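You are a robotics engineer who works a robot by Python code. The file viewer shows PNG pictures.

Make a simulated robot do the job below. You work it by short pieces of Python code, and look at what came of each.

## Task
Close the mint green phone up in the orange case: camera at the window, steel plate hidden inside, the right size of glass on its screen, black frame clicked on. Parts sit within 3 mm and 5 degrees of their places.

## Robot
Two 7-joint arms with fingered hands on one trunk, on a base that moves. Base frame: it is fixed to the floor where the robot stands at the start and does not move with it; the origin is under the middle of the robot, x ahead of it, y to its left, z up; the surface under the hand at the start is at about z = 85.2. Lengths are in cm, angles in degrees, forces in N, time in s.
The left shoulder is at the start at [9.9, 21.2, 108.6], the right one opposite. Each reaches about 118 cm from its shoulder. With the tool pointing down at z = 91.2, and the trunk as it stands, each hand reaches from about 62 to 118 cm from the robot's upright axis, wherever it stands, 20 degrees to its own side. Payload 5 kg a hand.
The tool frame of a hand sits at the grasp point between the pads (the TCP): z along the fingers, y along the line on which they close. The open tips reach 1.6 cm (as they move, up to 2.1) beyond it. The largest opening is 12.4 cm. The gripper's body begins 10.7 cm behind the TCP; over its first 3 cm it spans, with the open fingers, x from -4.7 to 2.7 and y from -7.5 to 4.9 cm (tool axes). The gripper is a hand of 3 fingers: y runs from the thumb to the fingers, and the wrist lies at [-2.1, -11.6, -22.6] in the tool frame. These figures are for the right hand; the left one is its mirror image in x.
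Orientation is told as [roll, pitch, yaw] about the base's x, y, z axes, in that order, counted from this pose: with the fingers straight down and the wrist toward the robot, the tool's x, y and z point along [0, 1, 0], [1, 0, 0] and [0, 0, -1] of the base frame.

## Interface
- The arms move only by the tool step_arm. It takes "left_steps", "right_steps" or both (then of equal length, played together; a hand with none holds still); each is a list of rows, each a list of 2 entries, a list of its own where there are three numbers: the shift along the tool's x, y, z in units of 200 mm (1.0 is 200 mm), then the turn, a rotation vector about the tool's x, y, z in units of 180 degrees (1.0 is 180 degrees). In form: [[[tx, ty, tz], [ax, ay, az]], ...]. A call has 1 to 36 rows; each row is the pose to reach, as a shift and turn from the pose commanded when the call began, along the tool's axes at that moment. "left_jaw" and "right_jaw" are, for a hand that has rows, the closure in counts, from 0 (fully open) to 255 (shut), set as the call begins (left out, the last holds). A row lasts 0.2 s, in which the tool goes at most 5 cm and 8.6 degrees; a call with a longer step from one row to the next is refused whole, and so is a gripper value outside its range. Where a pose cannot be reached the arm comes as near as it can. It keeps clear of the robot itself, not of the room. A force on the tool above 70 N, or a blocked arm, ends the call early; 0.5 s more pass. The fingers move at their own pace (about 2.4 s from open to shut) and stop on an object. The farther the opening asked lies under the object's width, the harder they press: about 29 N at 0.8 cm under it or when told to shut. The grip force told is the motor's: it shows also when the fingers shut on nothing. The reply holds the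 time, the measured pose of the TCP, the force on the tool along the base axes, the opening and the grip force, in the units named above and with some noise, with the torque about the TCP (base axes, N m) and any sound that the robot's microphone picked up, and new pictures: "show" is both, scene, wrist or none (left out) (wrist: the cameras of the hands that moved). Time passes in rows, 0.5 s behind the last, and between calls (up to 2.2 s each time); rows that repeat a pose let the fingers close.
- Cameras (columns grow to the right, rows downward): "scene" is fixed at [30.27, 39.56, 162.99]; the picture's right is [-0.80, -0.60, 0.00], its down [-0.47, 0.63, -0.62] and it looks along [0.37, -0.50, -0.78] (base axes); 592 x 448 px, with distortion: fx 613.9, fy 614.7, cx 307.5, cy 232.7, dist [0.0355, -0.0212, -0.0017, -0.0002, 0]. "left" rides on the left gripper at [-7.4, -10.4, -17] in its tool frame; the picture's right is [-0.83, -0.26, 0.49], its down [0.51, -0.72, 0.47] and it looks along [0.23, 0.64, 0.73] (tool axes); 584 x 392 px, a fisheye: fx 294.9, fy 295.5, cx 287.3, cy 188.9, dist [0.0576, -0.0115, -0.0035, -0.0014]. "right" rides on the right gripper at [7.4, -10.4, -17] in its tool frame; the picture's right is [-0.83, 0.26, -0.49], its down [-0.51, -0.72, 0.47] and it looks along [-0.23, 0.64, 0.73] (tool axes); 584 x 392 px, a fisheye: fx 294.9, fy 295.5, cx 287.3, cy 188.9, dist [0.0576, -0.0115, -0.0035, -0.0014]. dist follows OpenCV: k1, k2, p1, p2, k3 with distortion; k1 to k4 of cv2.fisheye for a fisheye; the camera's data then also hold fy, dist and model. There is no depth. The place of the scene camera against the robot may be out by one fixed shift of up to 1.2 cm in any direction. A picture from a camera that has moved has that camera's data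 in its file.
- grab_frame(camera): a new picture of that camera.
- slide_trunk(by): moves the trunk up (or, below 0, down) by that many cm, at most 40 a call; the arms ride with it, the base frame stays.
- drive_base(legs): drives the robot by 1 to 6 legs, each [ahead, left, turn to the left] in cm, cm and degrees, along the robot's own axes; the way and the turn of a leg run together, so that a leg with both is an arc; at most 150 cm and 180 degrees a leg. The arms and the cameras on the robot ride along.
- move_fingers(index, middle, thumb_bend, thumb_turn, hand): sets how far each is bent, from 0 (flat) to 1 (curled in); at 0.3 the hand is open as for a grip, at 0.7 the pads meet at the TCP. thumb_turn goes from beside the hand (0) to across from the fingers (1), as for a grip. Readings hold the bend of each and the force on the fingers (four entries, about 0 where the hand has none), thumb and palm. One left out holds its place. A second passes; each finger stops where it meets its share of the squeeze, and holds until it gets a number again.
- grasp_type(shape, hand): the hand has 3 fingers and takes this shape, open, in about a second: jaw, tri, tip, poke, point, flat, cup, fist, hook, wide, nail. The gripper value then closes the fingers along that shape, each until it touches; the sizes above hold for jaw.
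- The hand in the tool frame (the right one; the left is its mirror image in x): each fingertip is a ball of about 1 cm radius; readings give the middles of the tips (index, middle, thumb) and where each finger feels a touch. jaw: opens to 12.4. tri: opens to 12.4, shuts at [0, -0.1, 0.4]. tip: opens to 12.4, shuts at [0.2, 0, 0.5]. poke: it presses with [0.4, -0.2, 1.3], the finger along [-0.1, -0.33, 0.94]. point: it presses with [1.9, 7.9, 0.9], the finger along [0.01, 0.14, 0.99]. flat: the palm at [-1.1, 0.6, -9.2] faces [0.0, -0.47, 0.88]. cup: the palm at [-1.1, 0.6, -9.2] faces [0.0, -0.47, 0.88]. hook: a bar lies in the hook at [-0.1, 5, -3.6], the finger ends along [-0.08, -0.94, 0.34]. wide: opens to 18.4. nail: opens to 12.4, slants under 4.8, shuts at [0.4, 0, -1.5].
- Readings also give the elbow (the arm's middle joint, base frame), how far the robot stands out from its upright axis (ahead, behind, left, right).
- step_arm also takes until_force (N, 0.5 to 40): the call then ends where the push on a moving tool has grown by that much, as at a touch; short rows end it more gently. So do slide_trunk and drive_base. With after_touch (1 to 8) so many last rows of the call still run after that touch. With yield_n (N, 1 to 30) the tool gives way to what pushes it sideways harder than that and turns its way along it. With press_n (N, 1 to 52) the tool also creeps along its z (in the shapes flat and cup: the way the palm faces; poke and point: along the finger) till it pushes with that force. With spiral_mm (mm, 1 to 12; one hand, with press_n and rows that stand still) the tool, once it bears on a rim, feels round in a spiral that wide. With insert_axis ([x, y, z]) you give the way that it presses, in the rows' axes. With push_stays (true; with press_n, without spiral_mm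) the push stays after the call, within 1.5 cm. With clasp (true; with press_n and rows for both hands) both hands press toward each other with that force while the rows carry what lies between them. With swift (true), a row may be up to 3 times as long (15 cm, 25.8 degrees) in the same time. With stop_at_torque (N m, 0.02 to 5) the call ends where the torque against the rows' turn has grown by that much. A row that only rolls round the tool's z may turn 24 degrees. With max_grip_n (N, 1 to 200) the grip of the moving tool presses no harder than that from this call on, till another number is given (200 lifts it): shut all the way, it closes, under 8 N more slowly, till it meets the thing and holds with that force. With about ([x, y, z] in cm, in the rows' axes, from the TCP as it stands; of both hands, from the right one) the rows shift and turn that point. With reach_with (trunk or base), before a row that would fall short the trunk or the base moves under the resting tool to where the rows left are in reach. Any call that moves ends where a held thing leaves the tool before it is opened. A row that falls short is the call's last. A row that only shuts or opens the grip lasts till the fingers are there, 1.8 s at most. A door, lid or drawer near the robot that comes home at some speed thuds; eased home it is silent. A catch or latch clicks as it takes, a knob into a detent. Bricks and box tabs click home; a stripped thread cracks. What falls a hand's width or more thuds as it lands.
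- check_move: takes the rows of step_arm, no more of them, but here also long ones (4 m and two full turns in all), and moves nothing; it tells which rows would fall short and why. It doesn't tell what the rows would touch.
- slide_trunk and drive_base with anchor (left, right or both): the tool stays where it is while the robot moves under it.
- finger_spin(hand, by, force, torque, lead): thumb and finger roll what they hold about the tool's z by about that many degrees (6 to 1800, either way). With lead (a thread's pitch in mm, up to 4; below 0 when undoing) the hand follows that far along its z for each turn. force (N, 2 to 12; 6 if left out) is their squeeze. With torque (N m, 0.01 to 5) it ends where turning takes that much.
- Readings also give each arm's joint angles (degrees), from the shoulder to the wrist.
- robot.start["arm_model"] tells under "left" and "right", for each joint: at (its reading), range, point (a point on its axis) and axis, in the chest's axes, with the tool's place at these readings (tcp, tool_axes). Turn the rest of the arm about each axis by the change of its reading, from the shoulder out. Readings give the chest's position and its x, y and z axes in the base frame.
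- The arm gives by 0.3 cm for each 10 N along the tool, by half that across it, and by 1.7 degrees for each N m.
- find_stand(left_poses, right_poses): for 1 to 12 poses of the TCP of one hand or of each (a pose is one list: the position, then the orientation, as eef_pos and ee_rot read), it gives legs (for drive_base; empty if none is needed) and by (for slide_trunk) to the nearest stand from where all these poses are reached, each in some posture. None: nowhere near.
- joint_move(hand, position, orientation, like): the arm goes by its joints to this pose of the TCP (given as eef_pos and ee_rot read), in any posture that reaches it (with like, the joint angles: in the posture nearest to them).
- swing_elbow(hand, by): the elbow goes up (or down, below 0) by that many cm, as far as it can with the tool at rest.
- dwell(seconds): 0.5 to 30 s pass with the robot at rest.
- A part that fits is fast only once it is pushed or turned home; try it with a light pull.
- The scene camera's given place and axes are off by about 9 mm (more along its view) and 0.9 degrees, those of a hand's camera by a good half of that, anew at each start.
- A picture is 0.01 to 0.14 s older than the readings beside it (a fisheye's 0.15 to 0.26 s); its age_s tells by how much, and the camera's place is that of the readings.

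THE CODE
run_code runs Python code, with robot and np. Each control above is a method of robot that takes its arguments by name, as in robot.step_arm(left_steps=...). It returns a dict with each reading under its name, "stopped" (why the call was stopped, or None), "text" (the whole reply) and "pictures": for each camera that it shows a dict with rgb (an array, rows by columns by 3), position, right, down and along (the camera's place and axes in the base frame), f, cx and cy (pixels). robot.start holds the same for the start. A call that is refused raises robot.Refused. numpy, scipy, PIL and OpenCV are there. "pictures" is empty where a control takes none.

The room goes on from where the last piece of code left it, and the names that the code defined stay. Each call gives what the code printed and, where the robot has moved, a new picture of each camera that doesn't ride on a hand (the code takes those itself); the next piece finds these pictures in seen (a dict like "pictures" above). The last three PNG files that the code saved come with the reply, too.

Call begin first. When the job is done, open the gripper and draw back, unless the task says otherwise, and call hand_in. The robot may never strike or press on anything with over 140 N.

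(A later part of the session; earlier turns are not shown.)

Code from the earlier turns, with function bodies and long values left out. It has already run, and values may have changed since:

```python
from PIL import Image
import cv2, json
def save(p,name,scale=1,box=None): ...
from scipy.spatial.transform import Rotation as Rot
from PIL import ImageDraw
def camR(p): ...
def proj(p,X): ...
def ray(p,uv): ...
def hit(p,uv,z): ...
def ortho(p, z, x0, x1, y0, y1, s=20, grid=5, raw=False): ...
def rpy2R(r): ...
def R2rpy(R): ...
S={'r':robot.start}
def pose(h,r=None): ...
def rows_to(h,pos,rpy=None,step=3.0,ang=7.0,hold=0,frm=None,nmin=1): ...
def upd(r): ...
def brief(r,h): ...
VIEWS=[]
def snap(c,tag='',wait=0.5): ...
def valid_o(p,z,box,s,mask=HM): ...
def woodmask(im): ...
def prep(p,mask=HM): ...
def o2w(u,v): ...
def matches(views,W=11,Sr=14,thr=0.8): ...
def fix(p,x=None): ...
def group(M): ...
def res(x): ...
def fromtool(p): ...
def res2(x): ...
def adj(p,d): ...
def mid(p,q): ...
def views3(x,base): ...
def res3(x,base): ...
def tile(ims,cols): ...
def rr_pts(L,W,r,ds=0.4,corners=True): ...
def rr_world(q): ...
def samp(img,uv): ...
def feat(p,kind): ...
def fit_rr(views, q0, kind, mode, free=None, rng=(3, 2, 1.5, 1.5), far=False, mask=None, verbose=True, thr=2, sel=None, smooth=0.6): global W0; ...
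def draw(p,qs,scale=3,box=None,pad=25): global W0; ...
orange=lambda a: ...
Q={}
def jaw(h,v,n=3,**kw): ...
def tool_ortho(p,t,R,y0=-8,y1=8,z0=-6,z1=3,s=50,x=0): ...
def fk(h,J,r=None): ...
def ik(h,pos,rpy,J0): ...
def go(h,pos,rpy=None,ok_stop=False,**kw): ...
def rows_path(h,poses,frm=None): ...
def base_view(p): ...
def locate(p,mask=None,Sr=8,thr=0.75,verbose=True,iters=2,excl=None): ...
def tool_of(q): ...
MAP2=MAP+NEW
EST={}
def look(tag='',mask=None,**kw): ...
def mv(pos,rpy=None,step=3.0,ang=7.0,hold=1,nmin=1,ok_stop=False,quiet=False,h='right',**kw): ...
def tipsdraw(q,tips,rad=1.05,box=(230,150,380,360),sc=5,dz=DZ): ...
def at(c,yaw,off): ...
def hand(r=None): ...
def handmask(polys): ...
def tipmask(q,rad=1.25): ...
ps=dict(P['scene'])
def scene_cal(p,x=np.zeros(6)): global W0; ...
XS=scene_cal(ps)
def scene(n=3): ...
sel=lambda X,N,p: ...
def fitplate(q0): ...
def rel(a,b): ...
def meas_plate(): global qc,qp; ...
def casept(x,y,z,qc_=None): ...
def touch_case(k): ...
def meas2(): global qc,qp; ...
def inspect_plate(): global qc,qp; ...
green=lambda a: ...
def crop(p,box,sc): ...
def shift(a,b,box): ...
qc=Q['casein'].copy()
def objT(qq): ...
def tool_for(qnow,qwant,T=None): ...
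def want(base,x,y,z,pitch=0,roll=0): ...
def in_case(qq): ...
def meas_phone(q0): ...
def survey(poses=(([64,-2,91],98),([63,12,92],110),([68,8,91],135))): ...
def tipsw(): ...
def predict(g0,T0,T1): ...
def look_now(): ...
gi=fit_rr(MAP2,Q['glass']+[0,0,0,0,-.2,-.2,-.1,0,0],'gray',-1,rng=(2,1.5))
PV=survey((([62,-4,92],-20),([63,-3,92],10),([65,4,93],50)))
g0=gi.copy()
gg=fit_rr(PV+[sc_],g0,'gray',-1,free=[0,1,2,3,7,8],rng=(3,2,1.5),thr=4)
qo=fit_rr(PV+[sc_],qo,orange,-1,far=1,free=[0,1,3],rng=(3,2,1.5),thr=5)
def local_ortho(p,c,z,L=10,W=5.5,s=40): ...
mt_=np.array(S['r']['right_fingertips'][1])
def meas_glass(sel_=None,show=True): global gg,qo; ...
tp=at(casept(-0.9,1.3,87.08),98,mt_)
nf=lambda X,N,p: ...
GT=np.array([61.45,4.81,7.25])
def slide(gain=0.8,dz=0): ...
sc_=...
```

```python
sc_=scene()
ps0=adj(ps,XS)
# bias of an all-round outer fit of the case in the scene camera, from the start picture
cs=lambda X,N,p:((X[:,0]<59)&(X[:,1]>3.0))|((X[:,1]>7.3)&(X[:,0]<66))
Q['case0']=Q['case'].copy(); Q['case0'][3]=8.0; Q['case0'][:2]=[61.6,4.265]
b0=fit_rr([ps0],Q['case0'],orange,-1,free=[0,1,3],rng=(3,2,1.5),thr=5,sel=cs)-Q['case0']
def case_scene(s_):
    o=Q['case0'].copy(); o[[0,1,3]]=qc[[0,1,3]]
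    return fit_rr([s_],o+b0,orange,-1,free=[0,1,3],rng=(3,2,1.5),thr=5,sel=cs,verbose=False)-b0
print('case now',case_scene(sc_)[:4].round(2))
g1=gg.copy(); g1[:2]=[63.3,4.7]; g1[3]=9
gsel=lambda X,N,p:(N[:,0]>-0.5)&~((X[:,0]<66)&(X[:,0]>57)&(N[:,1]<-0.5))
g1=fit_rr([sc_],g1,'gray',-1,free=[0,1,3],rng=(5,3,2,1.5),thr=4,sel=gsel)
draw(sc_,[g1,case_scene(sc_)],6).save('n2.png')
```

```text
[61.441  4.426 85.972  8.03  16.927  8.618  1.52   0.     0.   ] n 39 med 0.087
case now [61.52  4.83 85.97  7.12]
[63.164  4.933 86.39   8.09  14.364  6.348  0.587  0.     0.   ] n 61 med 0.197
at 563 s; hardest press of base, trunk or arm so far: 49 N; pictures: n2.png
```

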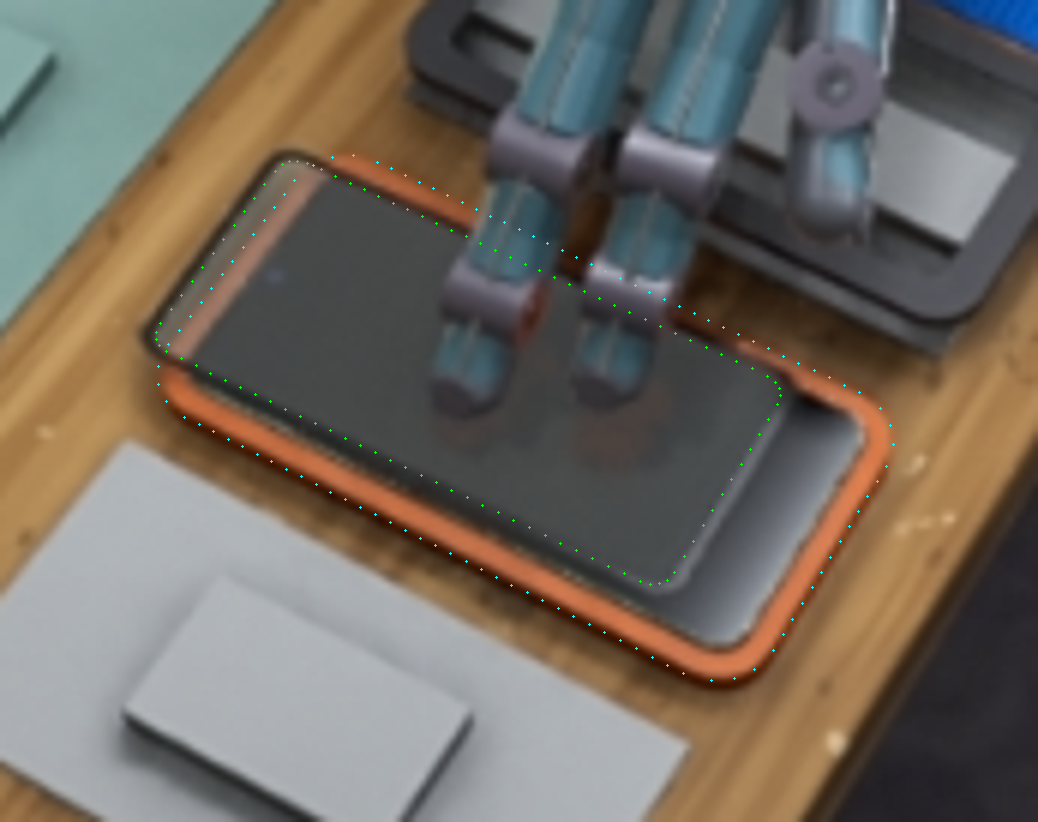

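View /workdir/runs/start0/n2.png

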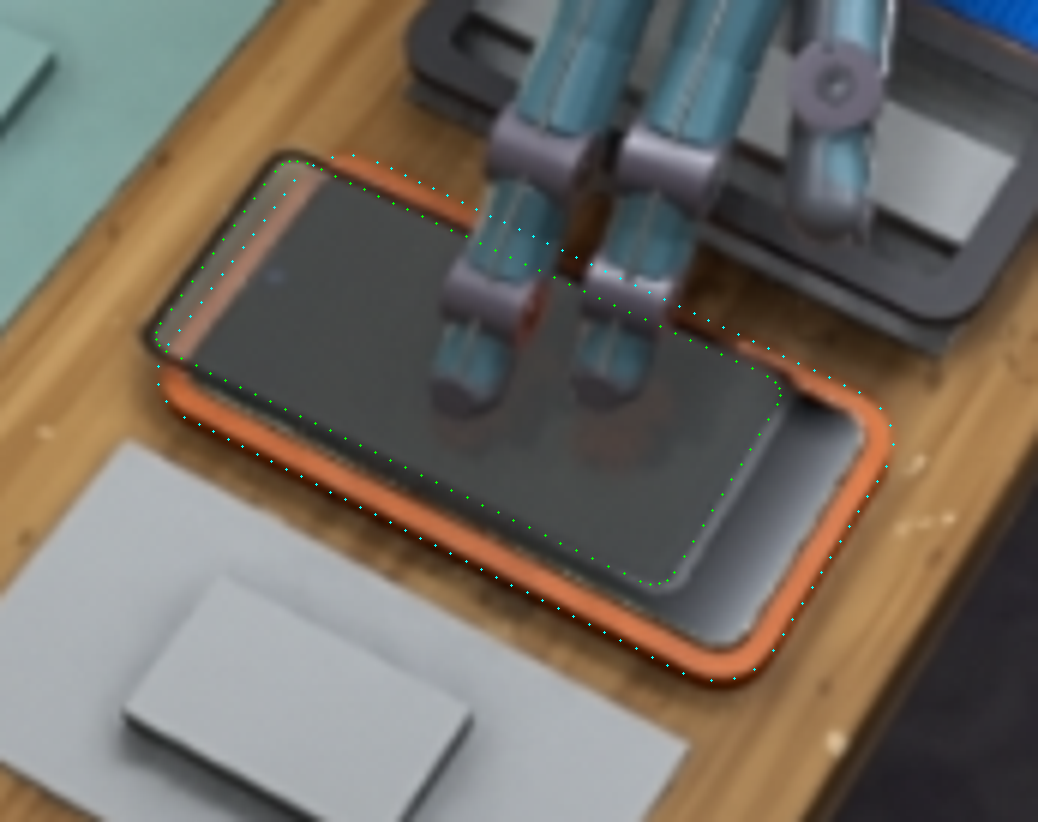

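```python
gg=g1.copy(); cn=case_scene(sc_)
def slide(gain=0.9,dz=0,lim=0.5):
    global gg,cn
    GT=cn[[0,1,3]]+[0.02,0.01,0]; e=(GT-gg[[0,1,3]])*gain; n=np.hypot(e[0],e[1]); e[:2]*=min(1,lim/max(n,1e-6)); e[2]=np.clip(e[2],-1,1)
    t,R=EST['right']; D=Rot.from_euler('z',e[2],degrees=True).as_matrix(); c=np.r_[gg[:2],87]
    mv(c+D@(t-c)+np.r_[e[:2],dz],R2rpy(D@R),step=0.15,hold=2,quiet=True)
    s_=scene(); g0=gg.copy(); g0[[0,1,3]]+=e*0.8
    gg=fit_rr([s_],g0,'gray',-1,free=[0,1,3],rng=(2.5,2,1.5),thr=4,sel=gsel,verbose=False); cn=case_scene(s_)
    print('F',S['r']['right_finger forces'][1],'glass',gg[[0,1,3]].round(2),'pred',g0[[0,1,3]].round(2),'case',cn[[0,1,3]].round(2),'rel',rel(gg,cn).round(2)); return s_
ims=[]
for k in range(4):
    f=S['r']['right_finger forces'][1]; sc_=slide(dz=-0.05 if f<1 else (0.04 if f>3.2 else 0)); ims.append(draw(sc_,[gg],5,(205,255,355,370)))
tile(ims,2).save('n3.png')
```

```text
F 2.6 glass [62.73  4.92  7.93] pred [62.76  4.91  7.39] case [61.47  4.83  7.19] rel [ 1.26 -0.07  0.74]
F 2.7 glass [62.31  4.88  7.33] pred [62.33  4.89  7.4 ] case [61.45  4.82  7.2 ] rel [ 0.86 -0.05  0.13]
F 3.2 glass [61.83  4.74  7.27] pred [61.91  4.85  7.24] case [61.4   4.81  7.2 ] rel [ 0.41 -0.13  0.07]
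F 2.4 glass [61.54  4.91  8.41] pred [61.53  4.8   7.22] case [61.37  4.82  7.12] rel [0.17 0.07 1.29]
at 570 s; hardest press of base, trunk or arm so far: 49 N; pictures: scene, n3.png
```

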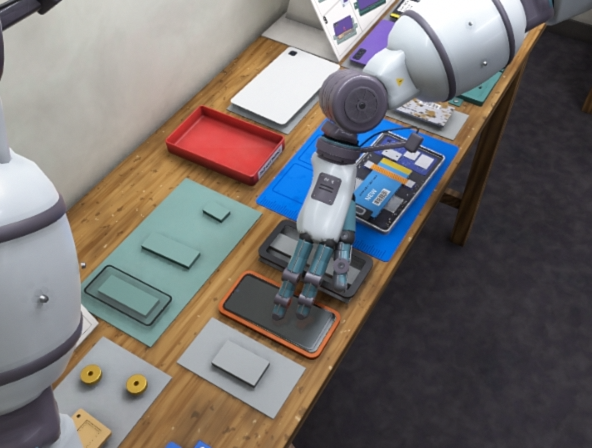

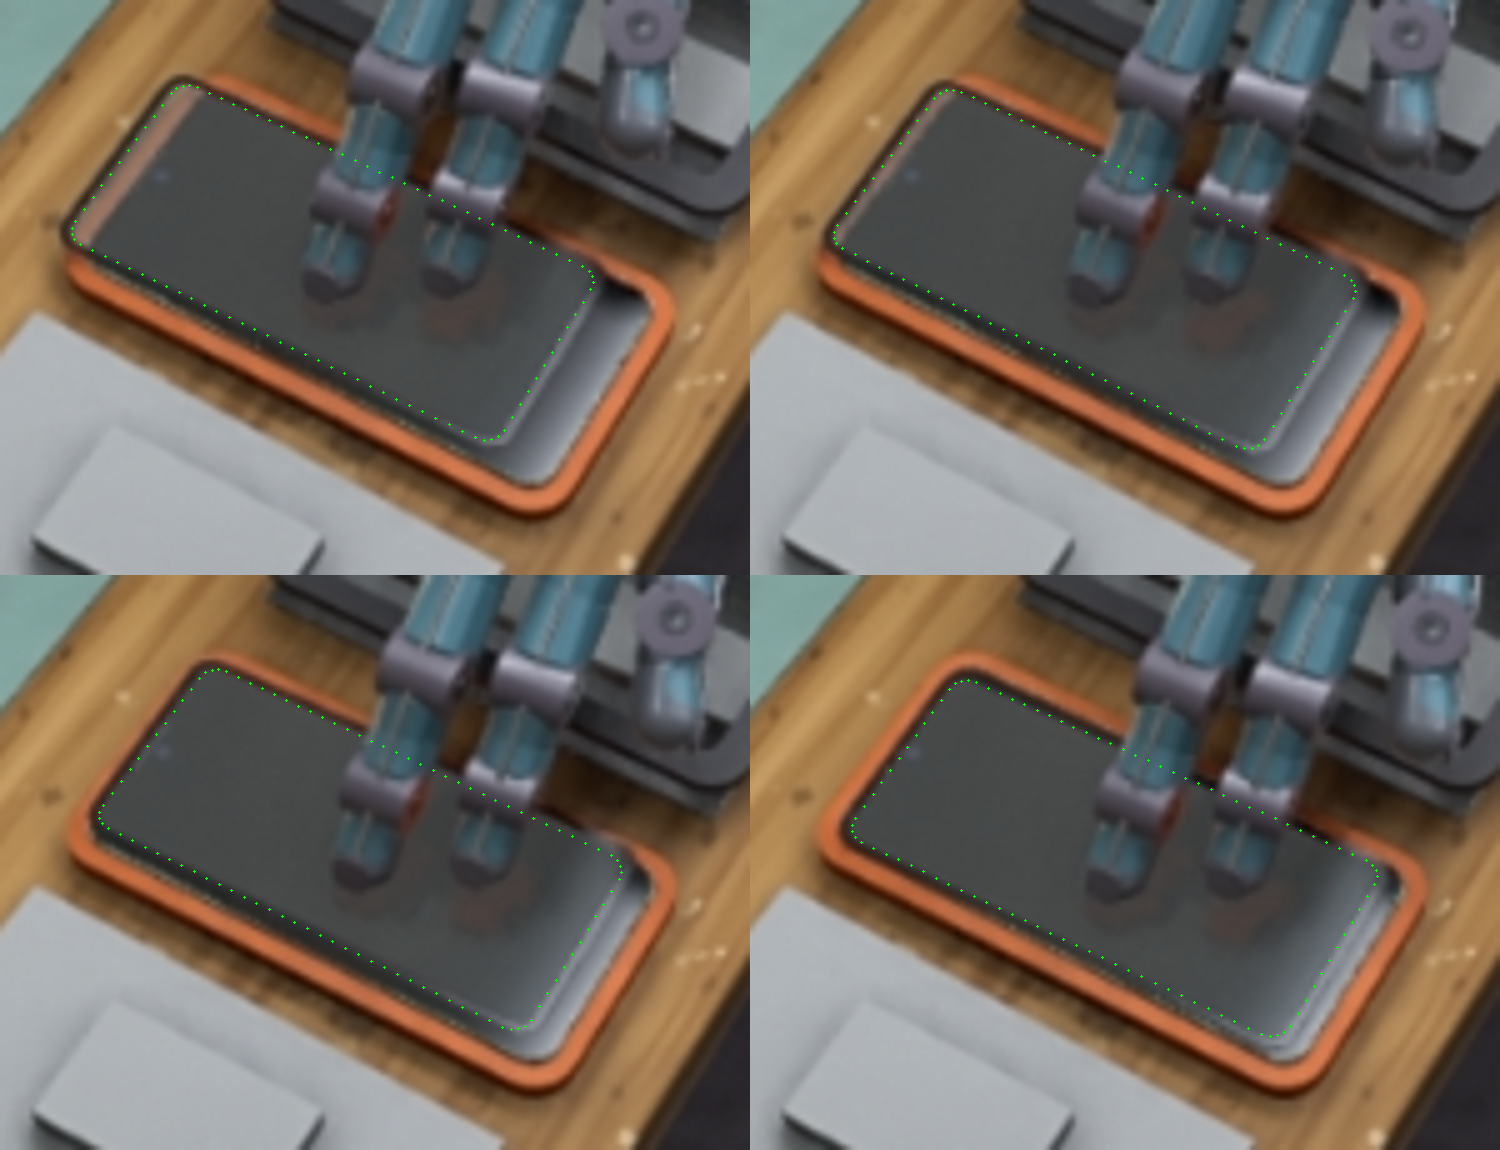

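```python
ims=[]
for k in range(5):
    f=S['r']['right_finger forces'][1]; sc_=slide(dz=-0.05 if f<1 else (0.04 if f>2.8 else 0),lim=0.2); ims.append(draw(sc_,[gg],5,(205,255,355,370)))
    e=rel(gg,cn)
    if np.hypot(e[0]-.02,e[1])<0.07 and abs(e[2])<0.5: break
tile(ims[-2:],2).save('n4.png')
```

```text
F 2.9 glass [61.41  4.87  7.65] pred [61.43  4.85  7.61] case [61.37  4.81  7.16] rel [0.05 0.05 0.48]
at 571 s; hardest press of base, trunk or arm so far: 49 N; pictures: scene, n4.png
```

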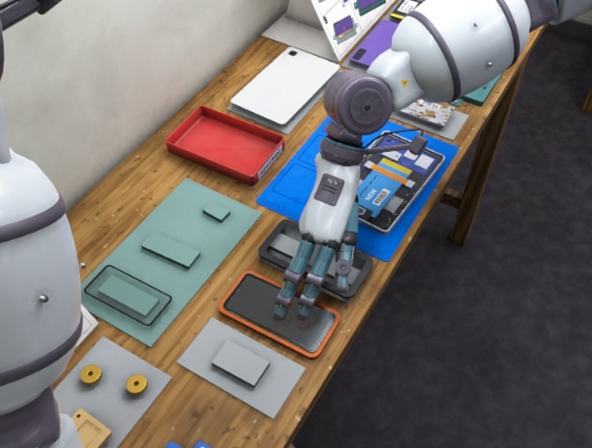

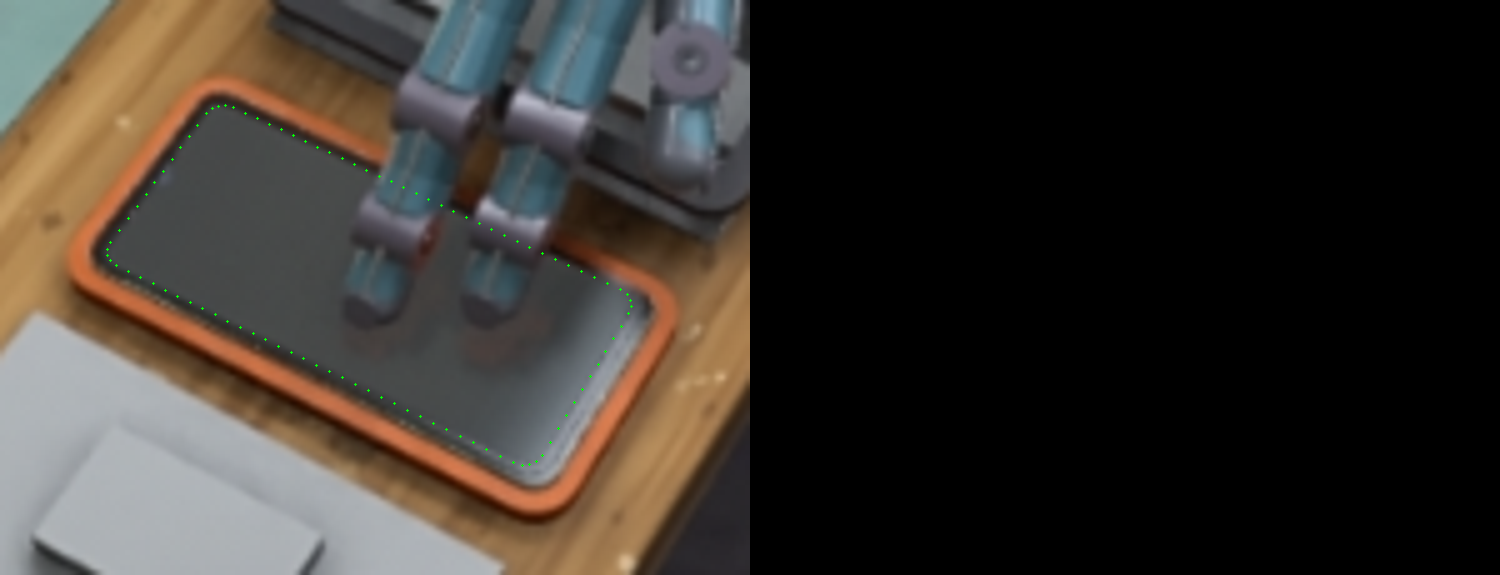

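```python
t,R=EST['right']; mv(t+[0,0,2],None,step=0.7,quiet=True); mv([63,-4,95],[0,0,98],quiet=True); look()
upd(robot.grasp_type(shape='jaw',hand='right')); jaw('right',0,4)
PV=survey((([64,-2,91],98),([65,10,93],100),([68,8,91],135),([66,3,93],85)))
mv([66,-12,96],[0,0,98],quiet=True); sc_=scene()
gg=fit_rr(PV+[sc_],gg,'gray',-1,free=[0,1,2,3,7,8],rng=(3,2,1.5),thr=4)
qo=fit_rr(PV+[sc_],qo,orange,-1,far=1,free=[0,1,3],rng=(3,2,1.5),thr=5); cn=case_scene(sc_); print('glass in case',rel(gg,qo),rel(gg,cn),cn[:4])
tile([local_ortho(v,qo,86.35) for v in PV[1:]+[sc_]],4).save('n5.png')
```

```text
loc n 85 spread [17.3  7.8] d [ 0.04  0.   -0.08 -0.05 -0.02 -0.  ] med 0.08
   true [62.99 -3.81 94.86] [ 0.12  0.82 98.24]
loc n 112 spread [16.6 10.9] d [-0.02 -0.09 -0.04 -0.03 -0.    0.01] med 0.05
   true [64.03 -2.08 90.96] [-0.1   0.12 97.71]
loc n 114 spread [18.   4.2] d [-0.02 -0.05 -0.09 -0.06  0.06 -0.  ] med 0.06
   true [65.04  9.98 93.01] [  0.13  -0.24 100.  ]
loc n 16 spread [9.3 9.3] d [-0.01 -0.05 -0.08 -0.04 -0.01 -0.04] med 0.06
   true [68.09  7.84 91.03] [ -0.03   0.21 134.82]
loc n 161 spread [18.3 11.1] d [ 0.04 -0.06  0.03  0.02  0.06  0.02] med 0.06
   true [65.86  3.13 93.01] [ 0.09  0.07 85.48]
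[61.479  4.544 86.318  8.524 14.364  6.348  0.587  1.101  0.017] n 390 med 0.204
[61.42   4.778 85.972  7.411 16.927  8.618  1.52   0.     0.   ] n 261 med 0.297
glass in case [ 0.0282251  -0.24014884  1.11290978] [ 0.07183742 -0.27458081  1.31688875] [61.37373341  4.80738125 85.97213492  7.20661402]
at 589 s; hardest press of base, trunk or arm so far: 49 N; pictures: scene, n5.png
```

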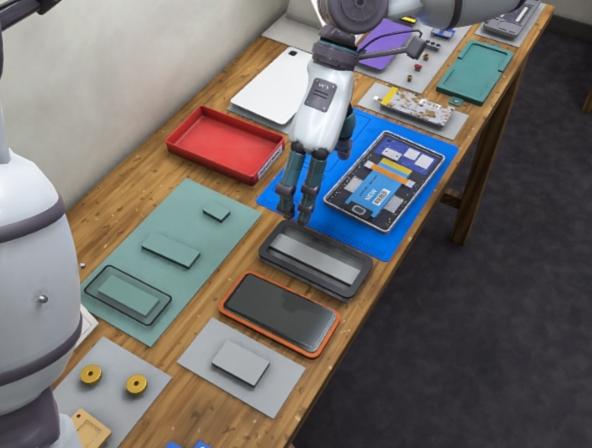

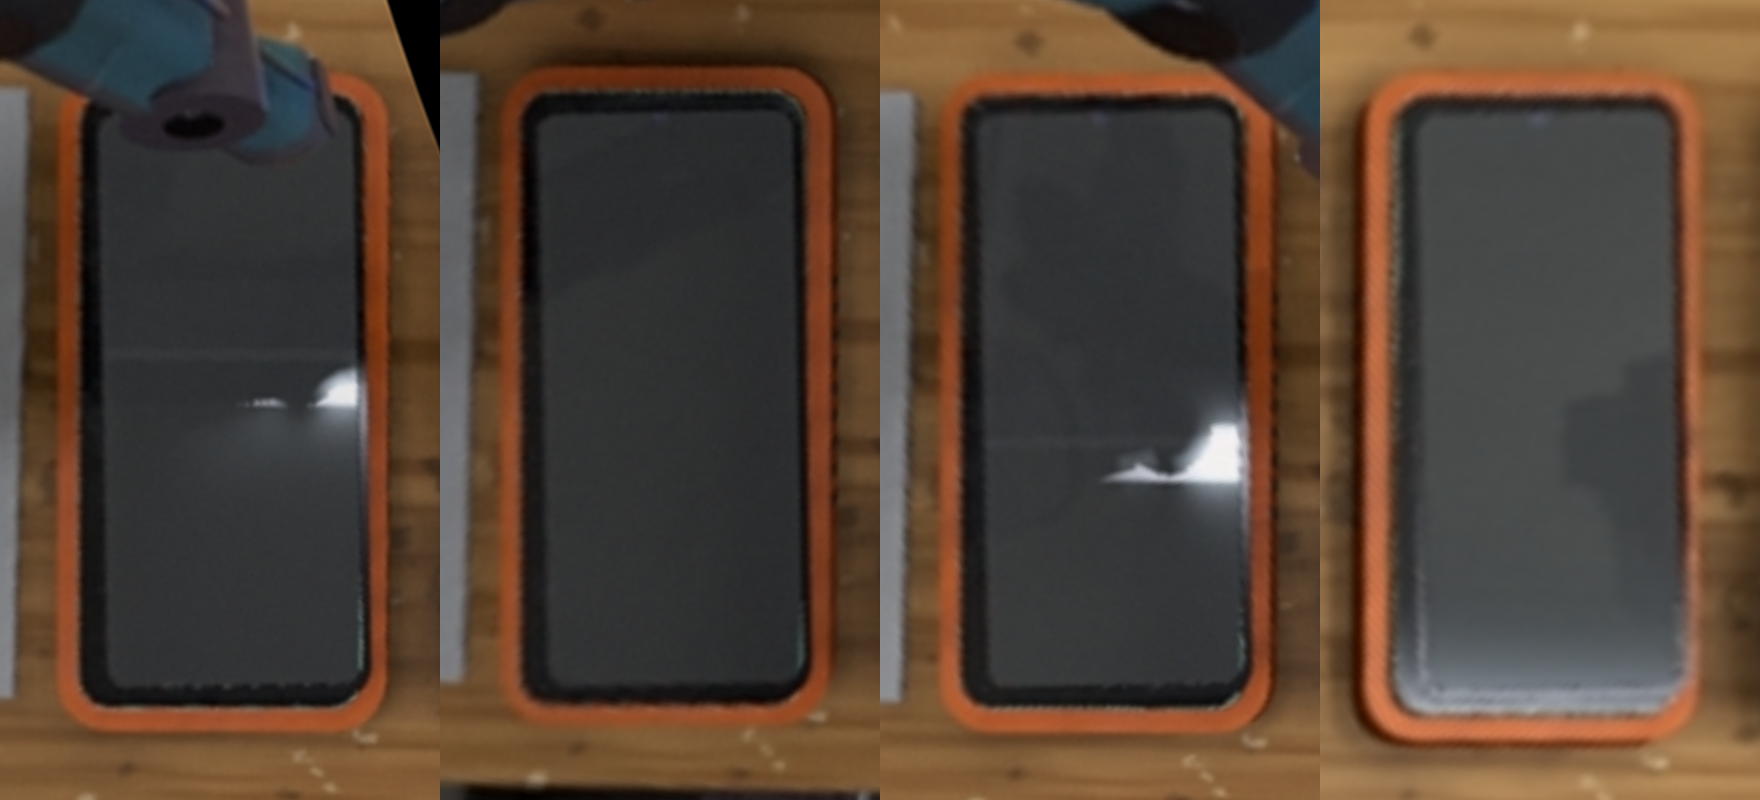

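```python
qc[:2]=[61.40,4.79]; qc[3]=7.27; gg[7:9]=0; gg[2]=86.39
mv([63,-5,96],[0,0,98],quiet=True)
upd(robot.grasp_type(shape='flat',hand='right')); upd(robot.dwell(seconds=1.5)); mt_=np.array(S['r']['right_fingertips'][1]); q=look()
def track(g0=None):
    global gg,cn
    s_=scene(); gg=fit_rr([s_],gg if g0 is None else g0,'gray',-1,free=[0,1,3],rng=(2.5,2,1.5),thr=4,sel=gsel,verbose=False); cn=case_scene(s_)
    print('F',S['r']['right_finger forces'][1],'glass',gg[[0,1,3]].round(2),'rel',rel(gg,cn).round(2)); return s_
track()
tp=at(casept(-0.8,0,87.05),98,mt_)
mv(tp+[0,0,4],[0,0,98],quiet=True); mv(tp+[0,0,0.5],[0,0,98],step=0.8,quiet=True); q=look()
for k in range(14):
    t,R=EST['right']; mv(t-[0,0,0.08],None,hold=1,quiet=True)
    if S['r']['right_finger forces'][1]>0.35: break
hand(); sc_=track(); draw(sc_,[gg],5,(205,255,355,370)).save('n6.png')
```

```text
loc n 105 spread [18.3  9.6] d [-0.09 -0.03 -0.08 -0.02  0.02  0.03] med 0.08
   true [62.89 -4.96 95.99] [ 0.17  0.11 97.59]
F 0.0 glass [61.44  4.59  8.41] rel [ 0.04 -0.22  1.22]
loc n 91 spread [ 7.4 10.6] d [ 0.01 -0.07 -0.04 -0.12  0.02 -0.11] med 0.06
   true [61.17 -8.47 85.17] [-0.17 -0.06 98.  ]
   w 0.0 gf 0.0 ff [0.0, 0.4, 0.0, 0.1, 0.1, 0.1] tips [[1.59, 11.46, -2.5], [-1.48, 13.1, -2.36], [5.17, 6.93, -5.8]] touch [None, [-1.5, 13.05, -1.53], None] F [-0.1, 0.7, 0.3]
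F 0.4 glass [61.41  4.72  7.28] rel [ 0.03 -0.1   0.06]
at 599 s; hardest press of base, trunk or arm so far: 49 N; pictures: scene, n6.png
```

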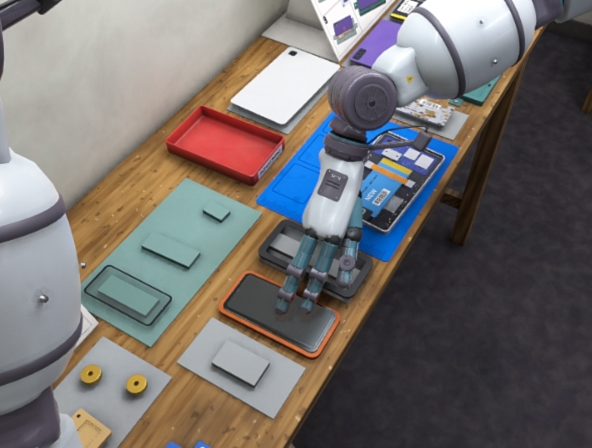

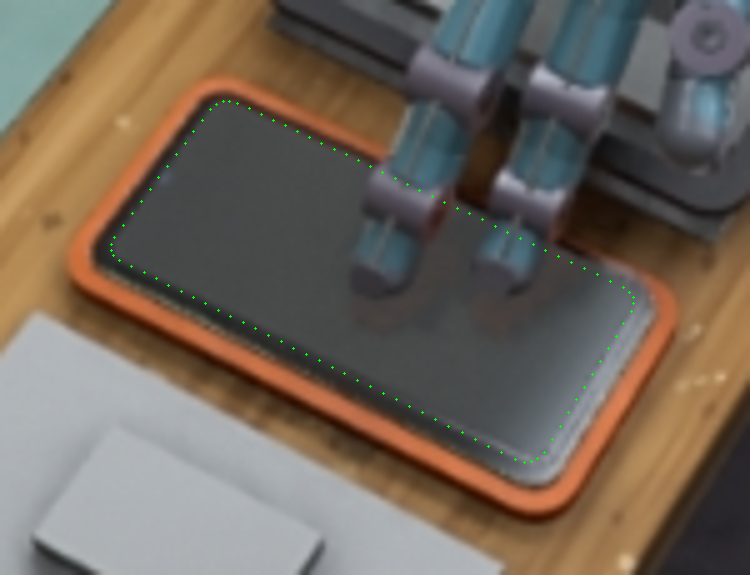

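```python
ey=casept(0,1,0)-casept(0,0,0); ex=casept(1,0,0)-casept(0,0,0)
t,R=EST['right']; mv(t+0.15*ey,None,nmin=1,hold=1,quiet=True); hand(); track(gg+[0,0.1,0,0,0,0,0,0,0])
t,R=EST['right']; mv(t+[0,0,0.8],None,step=0.4,quiet=True); hand(); sc_=track()
draw(sc_,[gg],5,(205,255,355,370)).save('n7.png')
```

```text
w 0.0 gf 0.0 ff [0.1, 0.0, 0.0, 0.1, 0.1, 0.1] tips [[1.59, 11.46, -2.5], [-1.55, 13.11, -2.45], [5.17, 6.93, -5.8]] touch None F [-0.5, 0.1, 0.4]
F 0.0 glass [61.41  4.72  7.26] rel [ 0.03 -0.09  0.05]
   w 0.0 gf 0.0 ff [0.1, 0.0, 0.1, 0.0, 0.0, 0.0] tips [[1.59, 11.46, -2.5], [-1.47, 13.09, -2.47], [5.17, 6.93, -5.8]] touch None F [0.2, 0.7, 1.0]
F 0.0 glass [61.41  4.71  7.27] rel [ 0.03 -0.1   0.07]
at 601 s; hardest press of base, trunk or arm so far: 49 N; pictures: scene, n7.png
```

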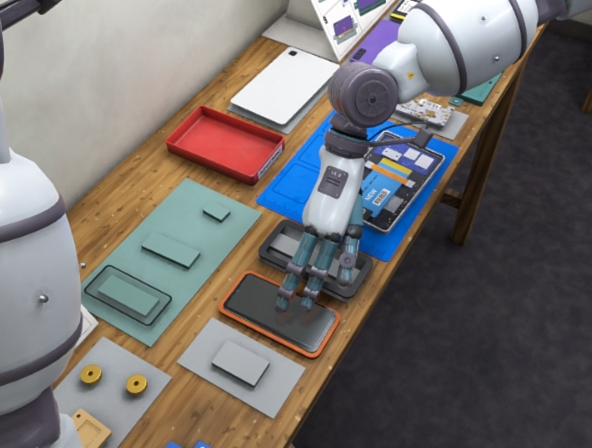

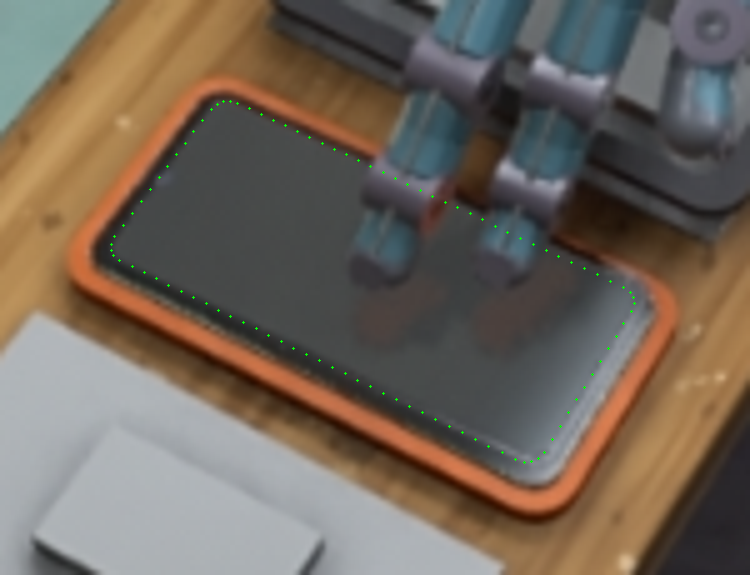

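```python
t,R=EST['right']; mv(t-[0,0,0.6],None,step=0.3,quiet=True)
def land(fmin=0.35):
    for k in range(10):
        if S['r']['right_finger forces'][1]>fmin: break
        t,R=EST['right']; mv(t-[0,0,0.06],None,hold=1,quiet=True)
land(); hand(); track()
for k in range(4):
    e=rel(gg,cn)
    if e[1]>0.01: break
    t,R=EST['right']; mv(t+min(0.12,0.05-e[1])*ey-0.5*e[0]*ex,None,nmin=1,hold=1,quiet=True); land(); track(gg+[0,0.05,0,0,0,0,0,0,0])
t,R=EST['right']; mv(t+[0,0,0.9],None,step=0.45,quiet=True); hand(); sc_=track()
draw(sc_,[gg],5,(205,255,355,370)).save('n8.png')
```

```text
w 0.0 gf 0.0 ff [0.0, 0.4, 0.0, 0.1, 0.0, 0.0] tips [[1.59, 11.46, -2.5], [-1.47, 13.09, -2.47], [5.17, 6.93, -5.8]] touch None F [0.3, 0.0, 0.1]
F 0.4 glass [61.41  4.68  7.35] rel [ 0.03 -0.13  0.15]
F 0.5 glass [61.34  4.82  7.08] rel [-0.03  0.01 -0.12]
   w 0.0 gf 0.0 ff [0.0, 0.1, 0.1, 0.1, 0.0, 0.0] tips [[1.59, 11.46, -2.5], [-1.55, 13.13, -2.36], [5.17, 6.93, -5.8]] touch None F [-0.2, 0.1, -0.1]
F 0.1 glass [61.36  4.81  7.11] rel [-0.02  0.   -0.08]
at 606 s; hardest press of base, trunk or arm so far: 49 N; pictures: scene, n8.png
```

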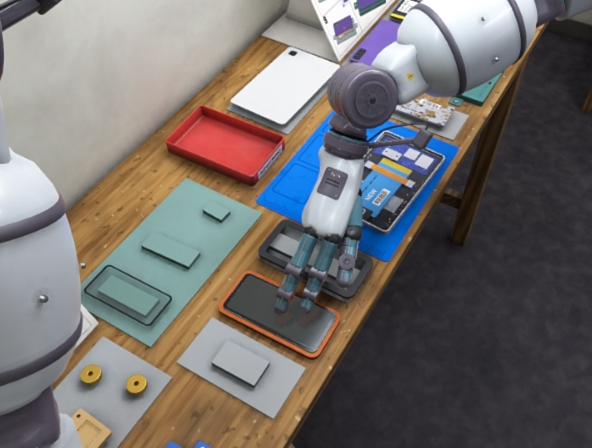

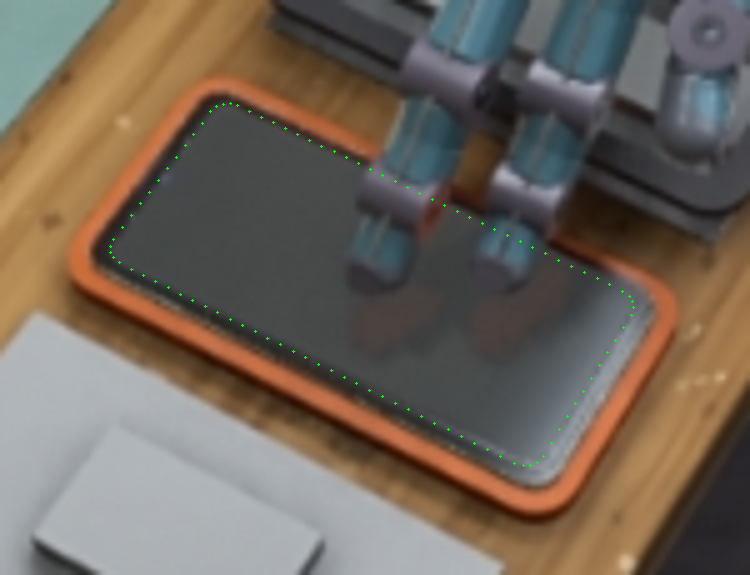

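```python
t,R=EST['right']; mv(t+[0,0,2],None,step=0.7,quiet=True); mv([63,-4,95],[0,0,98],quiet=True); look()
upd(robot.grasp_type(shape='jaw',hand='right')); jaw('right',0,4)
PV=survey((([64,-2,91],98),([65,10,93],100),([68,8,91],135),([66,3,93],85)))
mv([66,-12,94],[0,0,98],quiet=True); qf=look(); sc_=scene()
gg=fit_rr(PV+[sc_],gg,'gray',-1,free=[0,1,2,3,7,8],rng=(3,2,1.5),thr=4)
qo=fit_rr(PV+[sc_],qo,orange,-1,far=1,free=[0,1,3],rng=(3,2,1.5),thr=5); cn=case_scene(sc_); print('glass in case',rel(gg,qo),rel(gg,cn),cn[:4])
tile([local_ortho(v,qo,86.35) for v in PV[1:]+[sc_]],4).save('n9.png')
Q['framein']=fit_rr(MAP2+PV+[qf],Q['framein'],'gray',-1,far=-1,rng=(2,1.5))
Q['frame']=fit_rr(MAP2+PV+[qf],Q['frame'],lambda a:a[...,0]-a[...,2],1,far=1,rng=(2,1.5))
def wall(v,c,off,z0=87.6,z1=84.8):
    a_=np.radians(c[3]); ex=np.array([np.cos(a_),np.sin(a_),0]); ey=np.array([-np.sin(a_),np.cos(a_),0])
    xs=np.linspace(-10,10,1200); zs=np.linspace(z0,z1,int((z0-z1)*100)); XX,ZZ=np.meshgrid(xs,zs)
    X=np.array([c[0],c[1],0])+XX[...,None]*ex+off*ey+ZZ[...,None]*np.array([0,0,1])
    uv=proj(v,X).astype(np.float32); im=Image.fromarray(np.clip(cv2.remap(v['rgb'],uv[...,0],uv[...,1],cv2.INTER_CUBIC)*1.8,0,255).astype(np.uint8)); d=ImageDraw.Draw(im)
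    for z in np.arange(85,87.6,0.25): y=(z0-z)*100; d.line([590,y,600,y],fill=(255,255,0)); d.text((604,y-5),f'{z:.2f}',fill=(255,255,0))
    return im
lowL=[locate(v,verbose=False) for v in VIEWS if v['cam']=='right' and v['tool'][0][1]>13 and v['tool'][0][2]<88][:1]
flatv=[locate(v,verbose=False) for v in VIEWS if v['cam']=='right' and v['tool'][0][1]<-8 and v['tool'][0][2]<85][:1]
tile([wall(flatv[0],Q['frame'],-4.2),wall(lowL[0],Q['frame'],4.2),wall(qf,Q['frame'],-4.2)],1).save('f0.png')
```

```text
loc n 96 spread [17.8  9.3] d [-0.    0.02 -0.08 -0.05  0.   -0.  ] med 0.07
   true [62.96 -4.01 94.91] [-0.16 -0.12 98.13]
loc n 114 spread [16.9 10.9] d [-0.08 -0.07 -0.1  -0.05  0.01  0.  ] med 0.06
   true [64.08 -2.06 91.1 ] [ 0.23  0.1  98.05]
loc n 114 spread [18.   4.2] d [-0.07 -0.16 -0.14 -0.07  0.02  0.03] med 0.05
   true [64.89  9.99 93.  ] [ 0.08  0.16 99.94]
loc n 16 spread [9.3 9.3] d [-0.06 -0.04 -0.15 -0.09 -0.03  0.09] med 0.09
   true [68.01  8.02 91.01] [ -0.56  -0.16 134.97]
loc n 165 spread [18.1 11. ] d [-0.04 -0.05 -0.09 -0.07 -0.02  0.13] med 0.06
   true [66.01  3.13 93.04] [ 0.21  0.14 85.18]
loc n 122 spread [16.  13.4] d [-0.04 -0.05 -0.06  0.02  0.01 -0.01] med 0.07
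   true [ 65.98 -12.04  93.86] [-0.11  0.17 98.12]
[61.371  4.706 86.319  8.299 14.364  6.348  0.587  0.681 -0.277] n 396 med 0.19
[61.416  4.793 85.972  7.48  16.927  8.618  1.52   0.     0.   ] n 264 med 0.297
glass in case [-0.0562776  -0.08036866  0.81964389] [-0.01313075 -0.10074993  1.10904586] [61.37126322  4.8078338  85.97213492  7.19034482]
[62.658 -5.853 86.754  5.924 14.437  6.22   0.552  0.     0.   ] n 353 med 0.194
[62.687 -5.848 86.825  5.968 16.71   8.403  1.373  0.     0.   ] n 810 med 0.122
at 624 s; hardest press of base, trunk or arm so far: 49 N; pictures: scene, n9.png, f0.png
```

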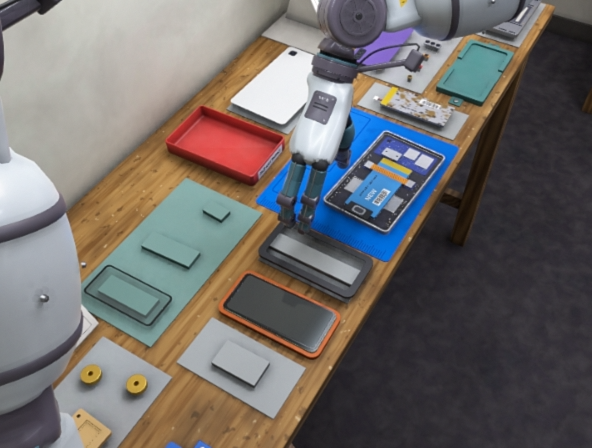

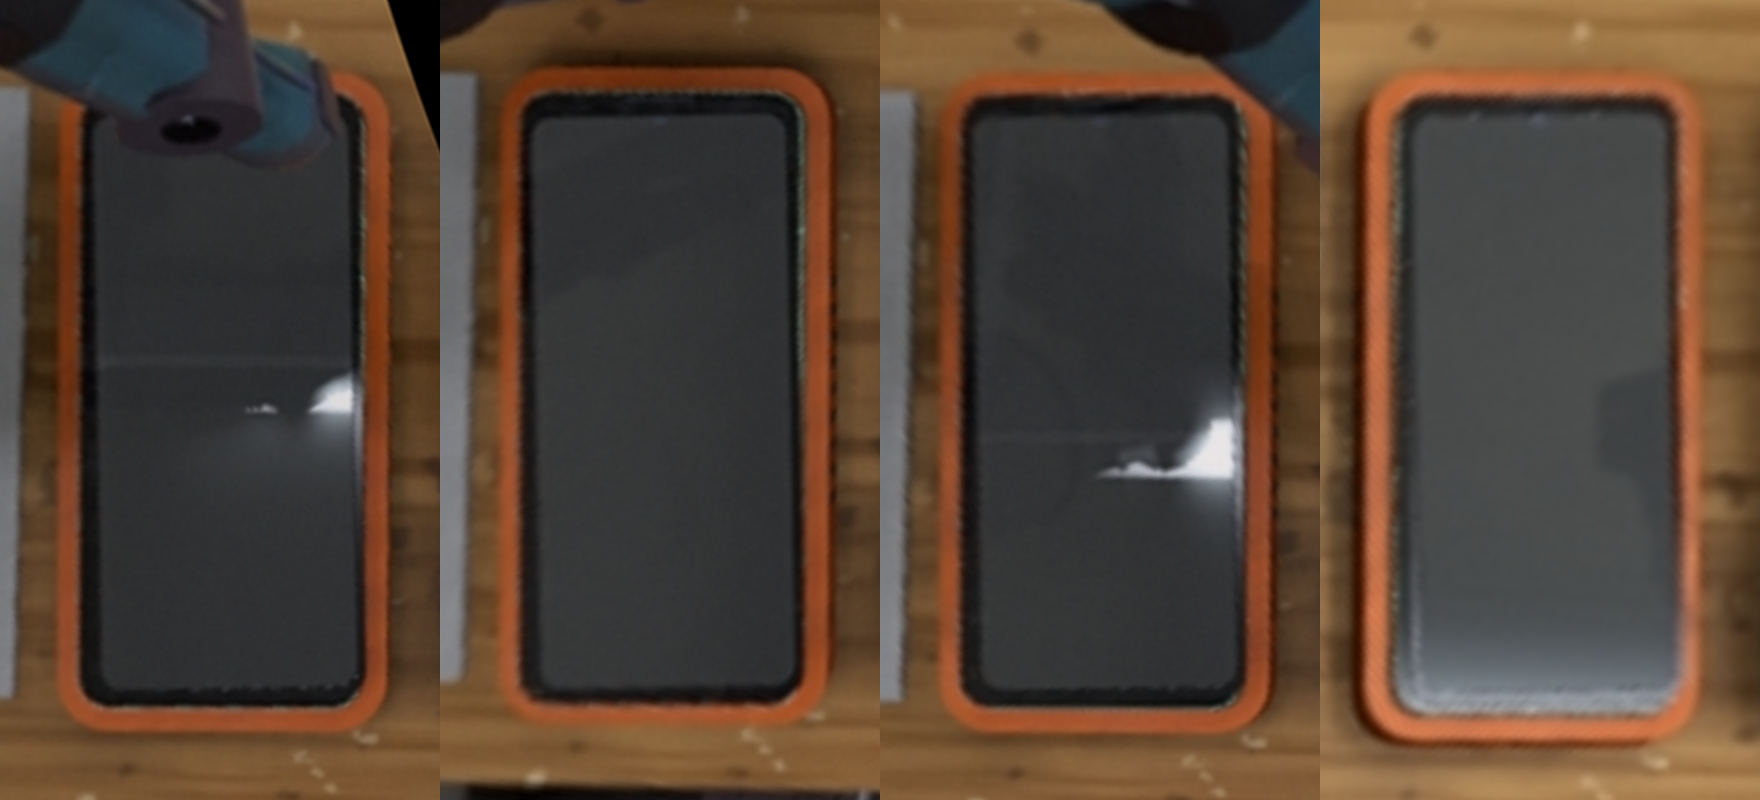

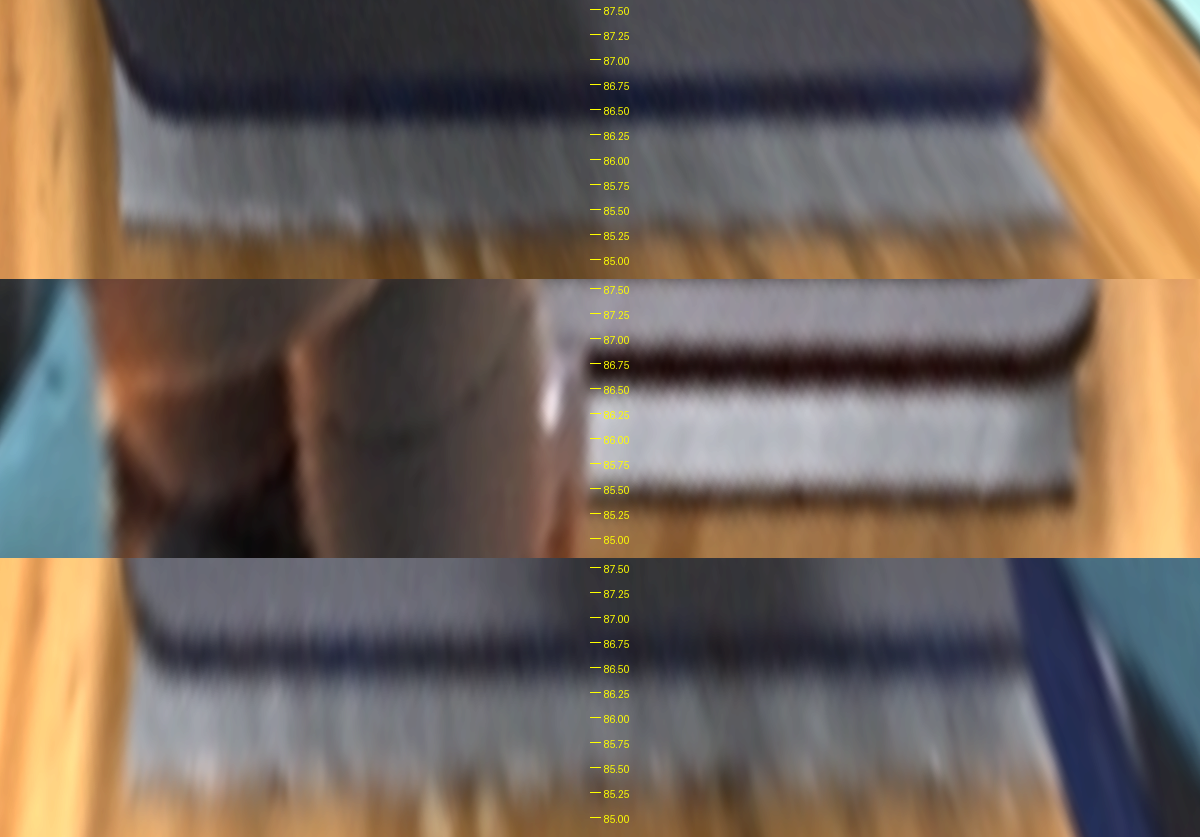

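```python
g0=gg.copy(); g0[7:9]=0; g0[2]=86.37
for v in PV: a=fit_rr([v],g0,'gray',-1,free=[0,1,3],rng=(2,1.5),thr=3,verbose=False); b=fit_rr([v],qo,orange,-1,far=1,free=[0,1,3],rng=(2,1.5),thr=5,verbose=False); print(a[[0,1,3]].round(2),b[[0,1,3]].round(2))
gsel2=lambda X,N,p:(X[:,0]>60.5)&~((X[:,0]<64)&(N[:,1]<-0.5))
a=fit_rr([sc_],g0,'gray',-1,free=[0,1,3],rng=(2,1.5),thr=3,sel=gsel2)
im=local_ortho(PV[1],cn,86.35,s=70).point(lambda v:min(255,int(v*2.2))); im2=local_ortho(PV[3],cn,86.35,s=70).point(lambda v:min(255,int(v*2.2))); im3=local_ortho(sc_,cn,86.35,s=70).point(lambda v:min(255,int(v*1.8)))
for i in (im,im2,im3):
    d=ImageDraw.Draw(i)
    for y in (-3.174,3.174):
        for x in np.arange(-7,7.1,1): d.point([((5.5-y)*70,(10-x)*70+k) for k in range(-6,7)],fill=(0,255,0))
    for x in (-7.18,7.18):
        for y in (-2,0,2): d.point([((5.5-y)*70+k,(10-x)*70) for k in range(-6,7)],fill=(0,255,0))
tile([im,im2,im3],3).save('n10.png')
```

```text
[61.4   4.66  8.45] [61.35  5.19  7.82]
[61.37  4.66  8.12] [61.42  4.78  7.5 ]
[61.39  4.7   8.42] [61.43  4.83  7.41]
[61.39  4.67  8.29] [61.39  4.8   7.52]
[61.367  4.747 86.37   8.1   14.364  6.348  0.587  0.     0.   ] n 46 med 0.174
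at 624 s; hardest press of base, trunk or arm so far: 49 N; pictures: none, as the robot has not moved
```

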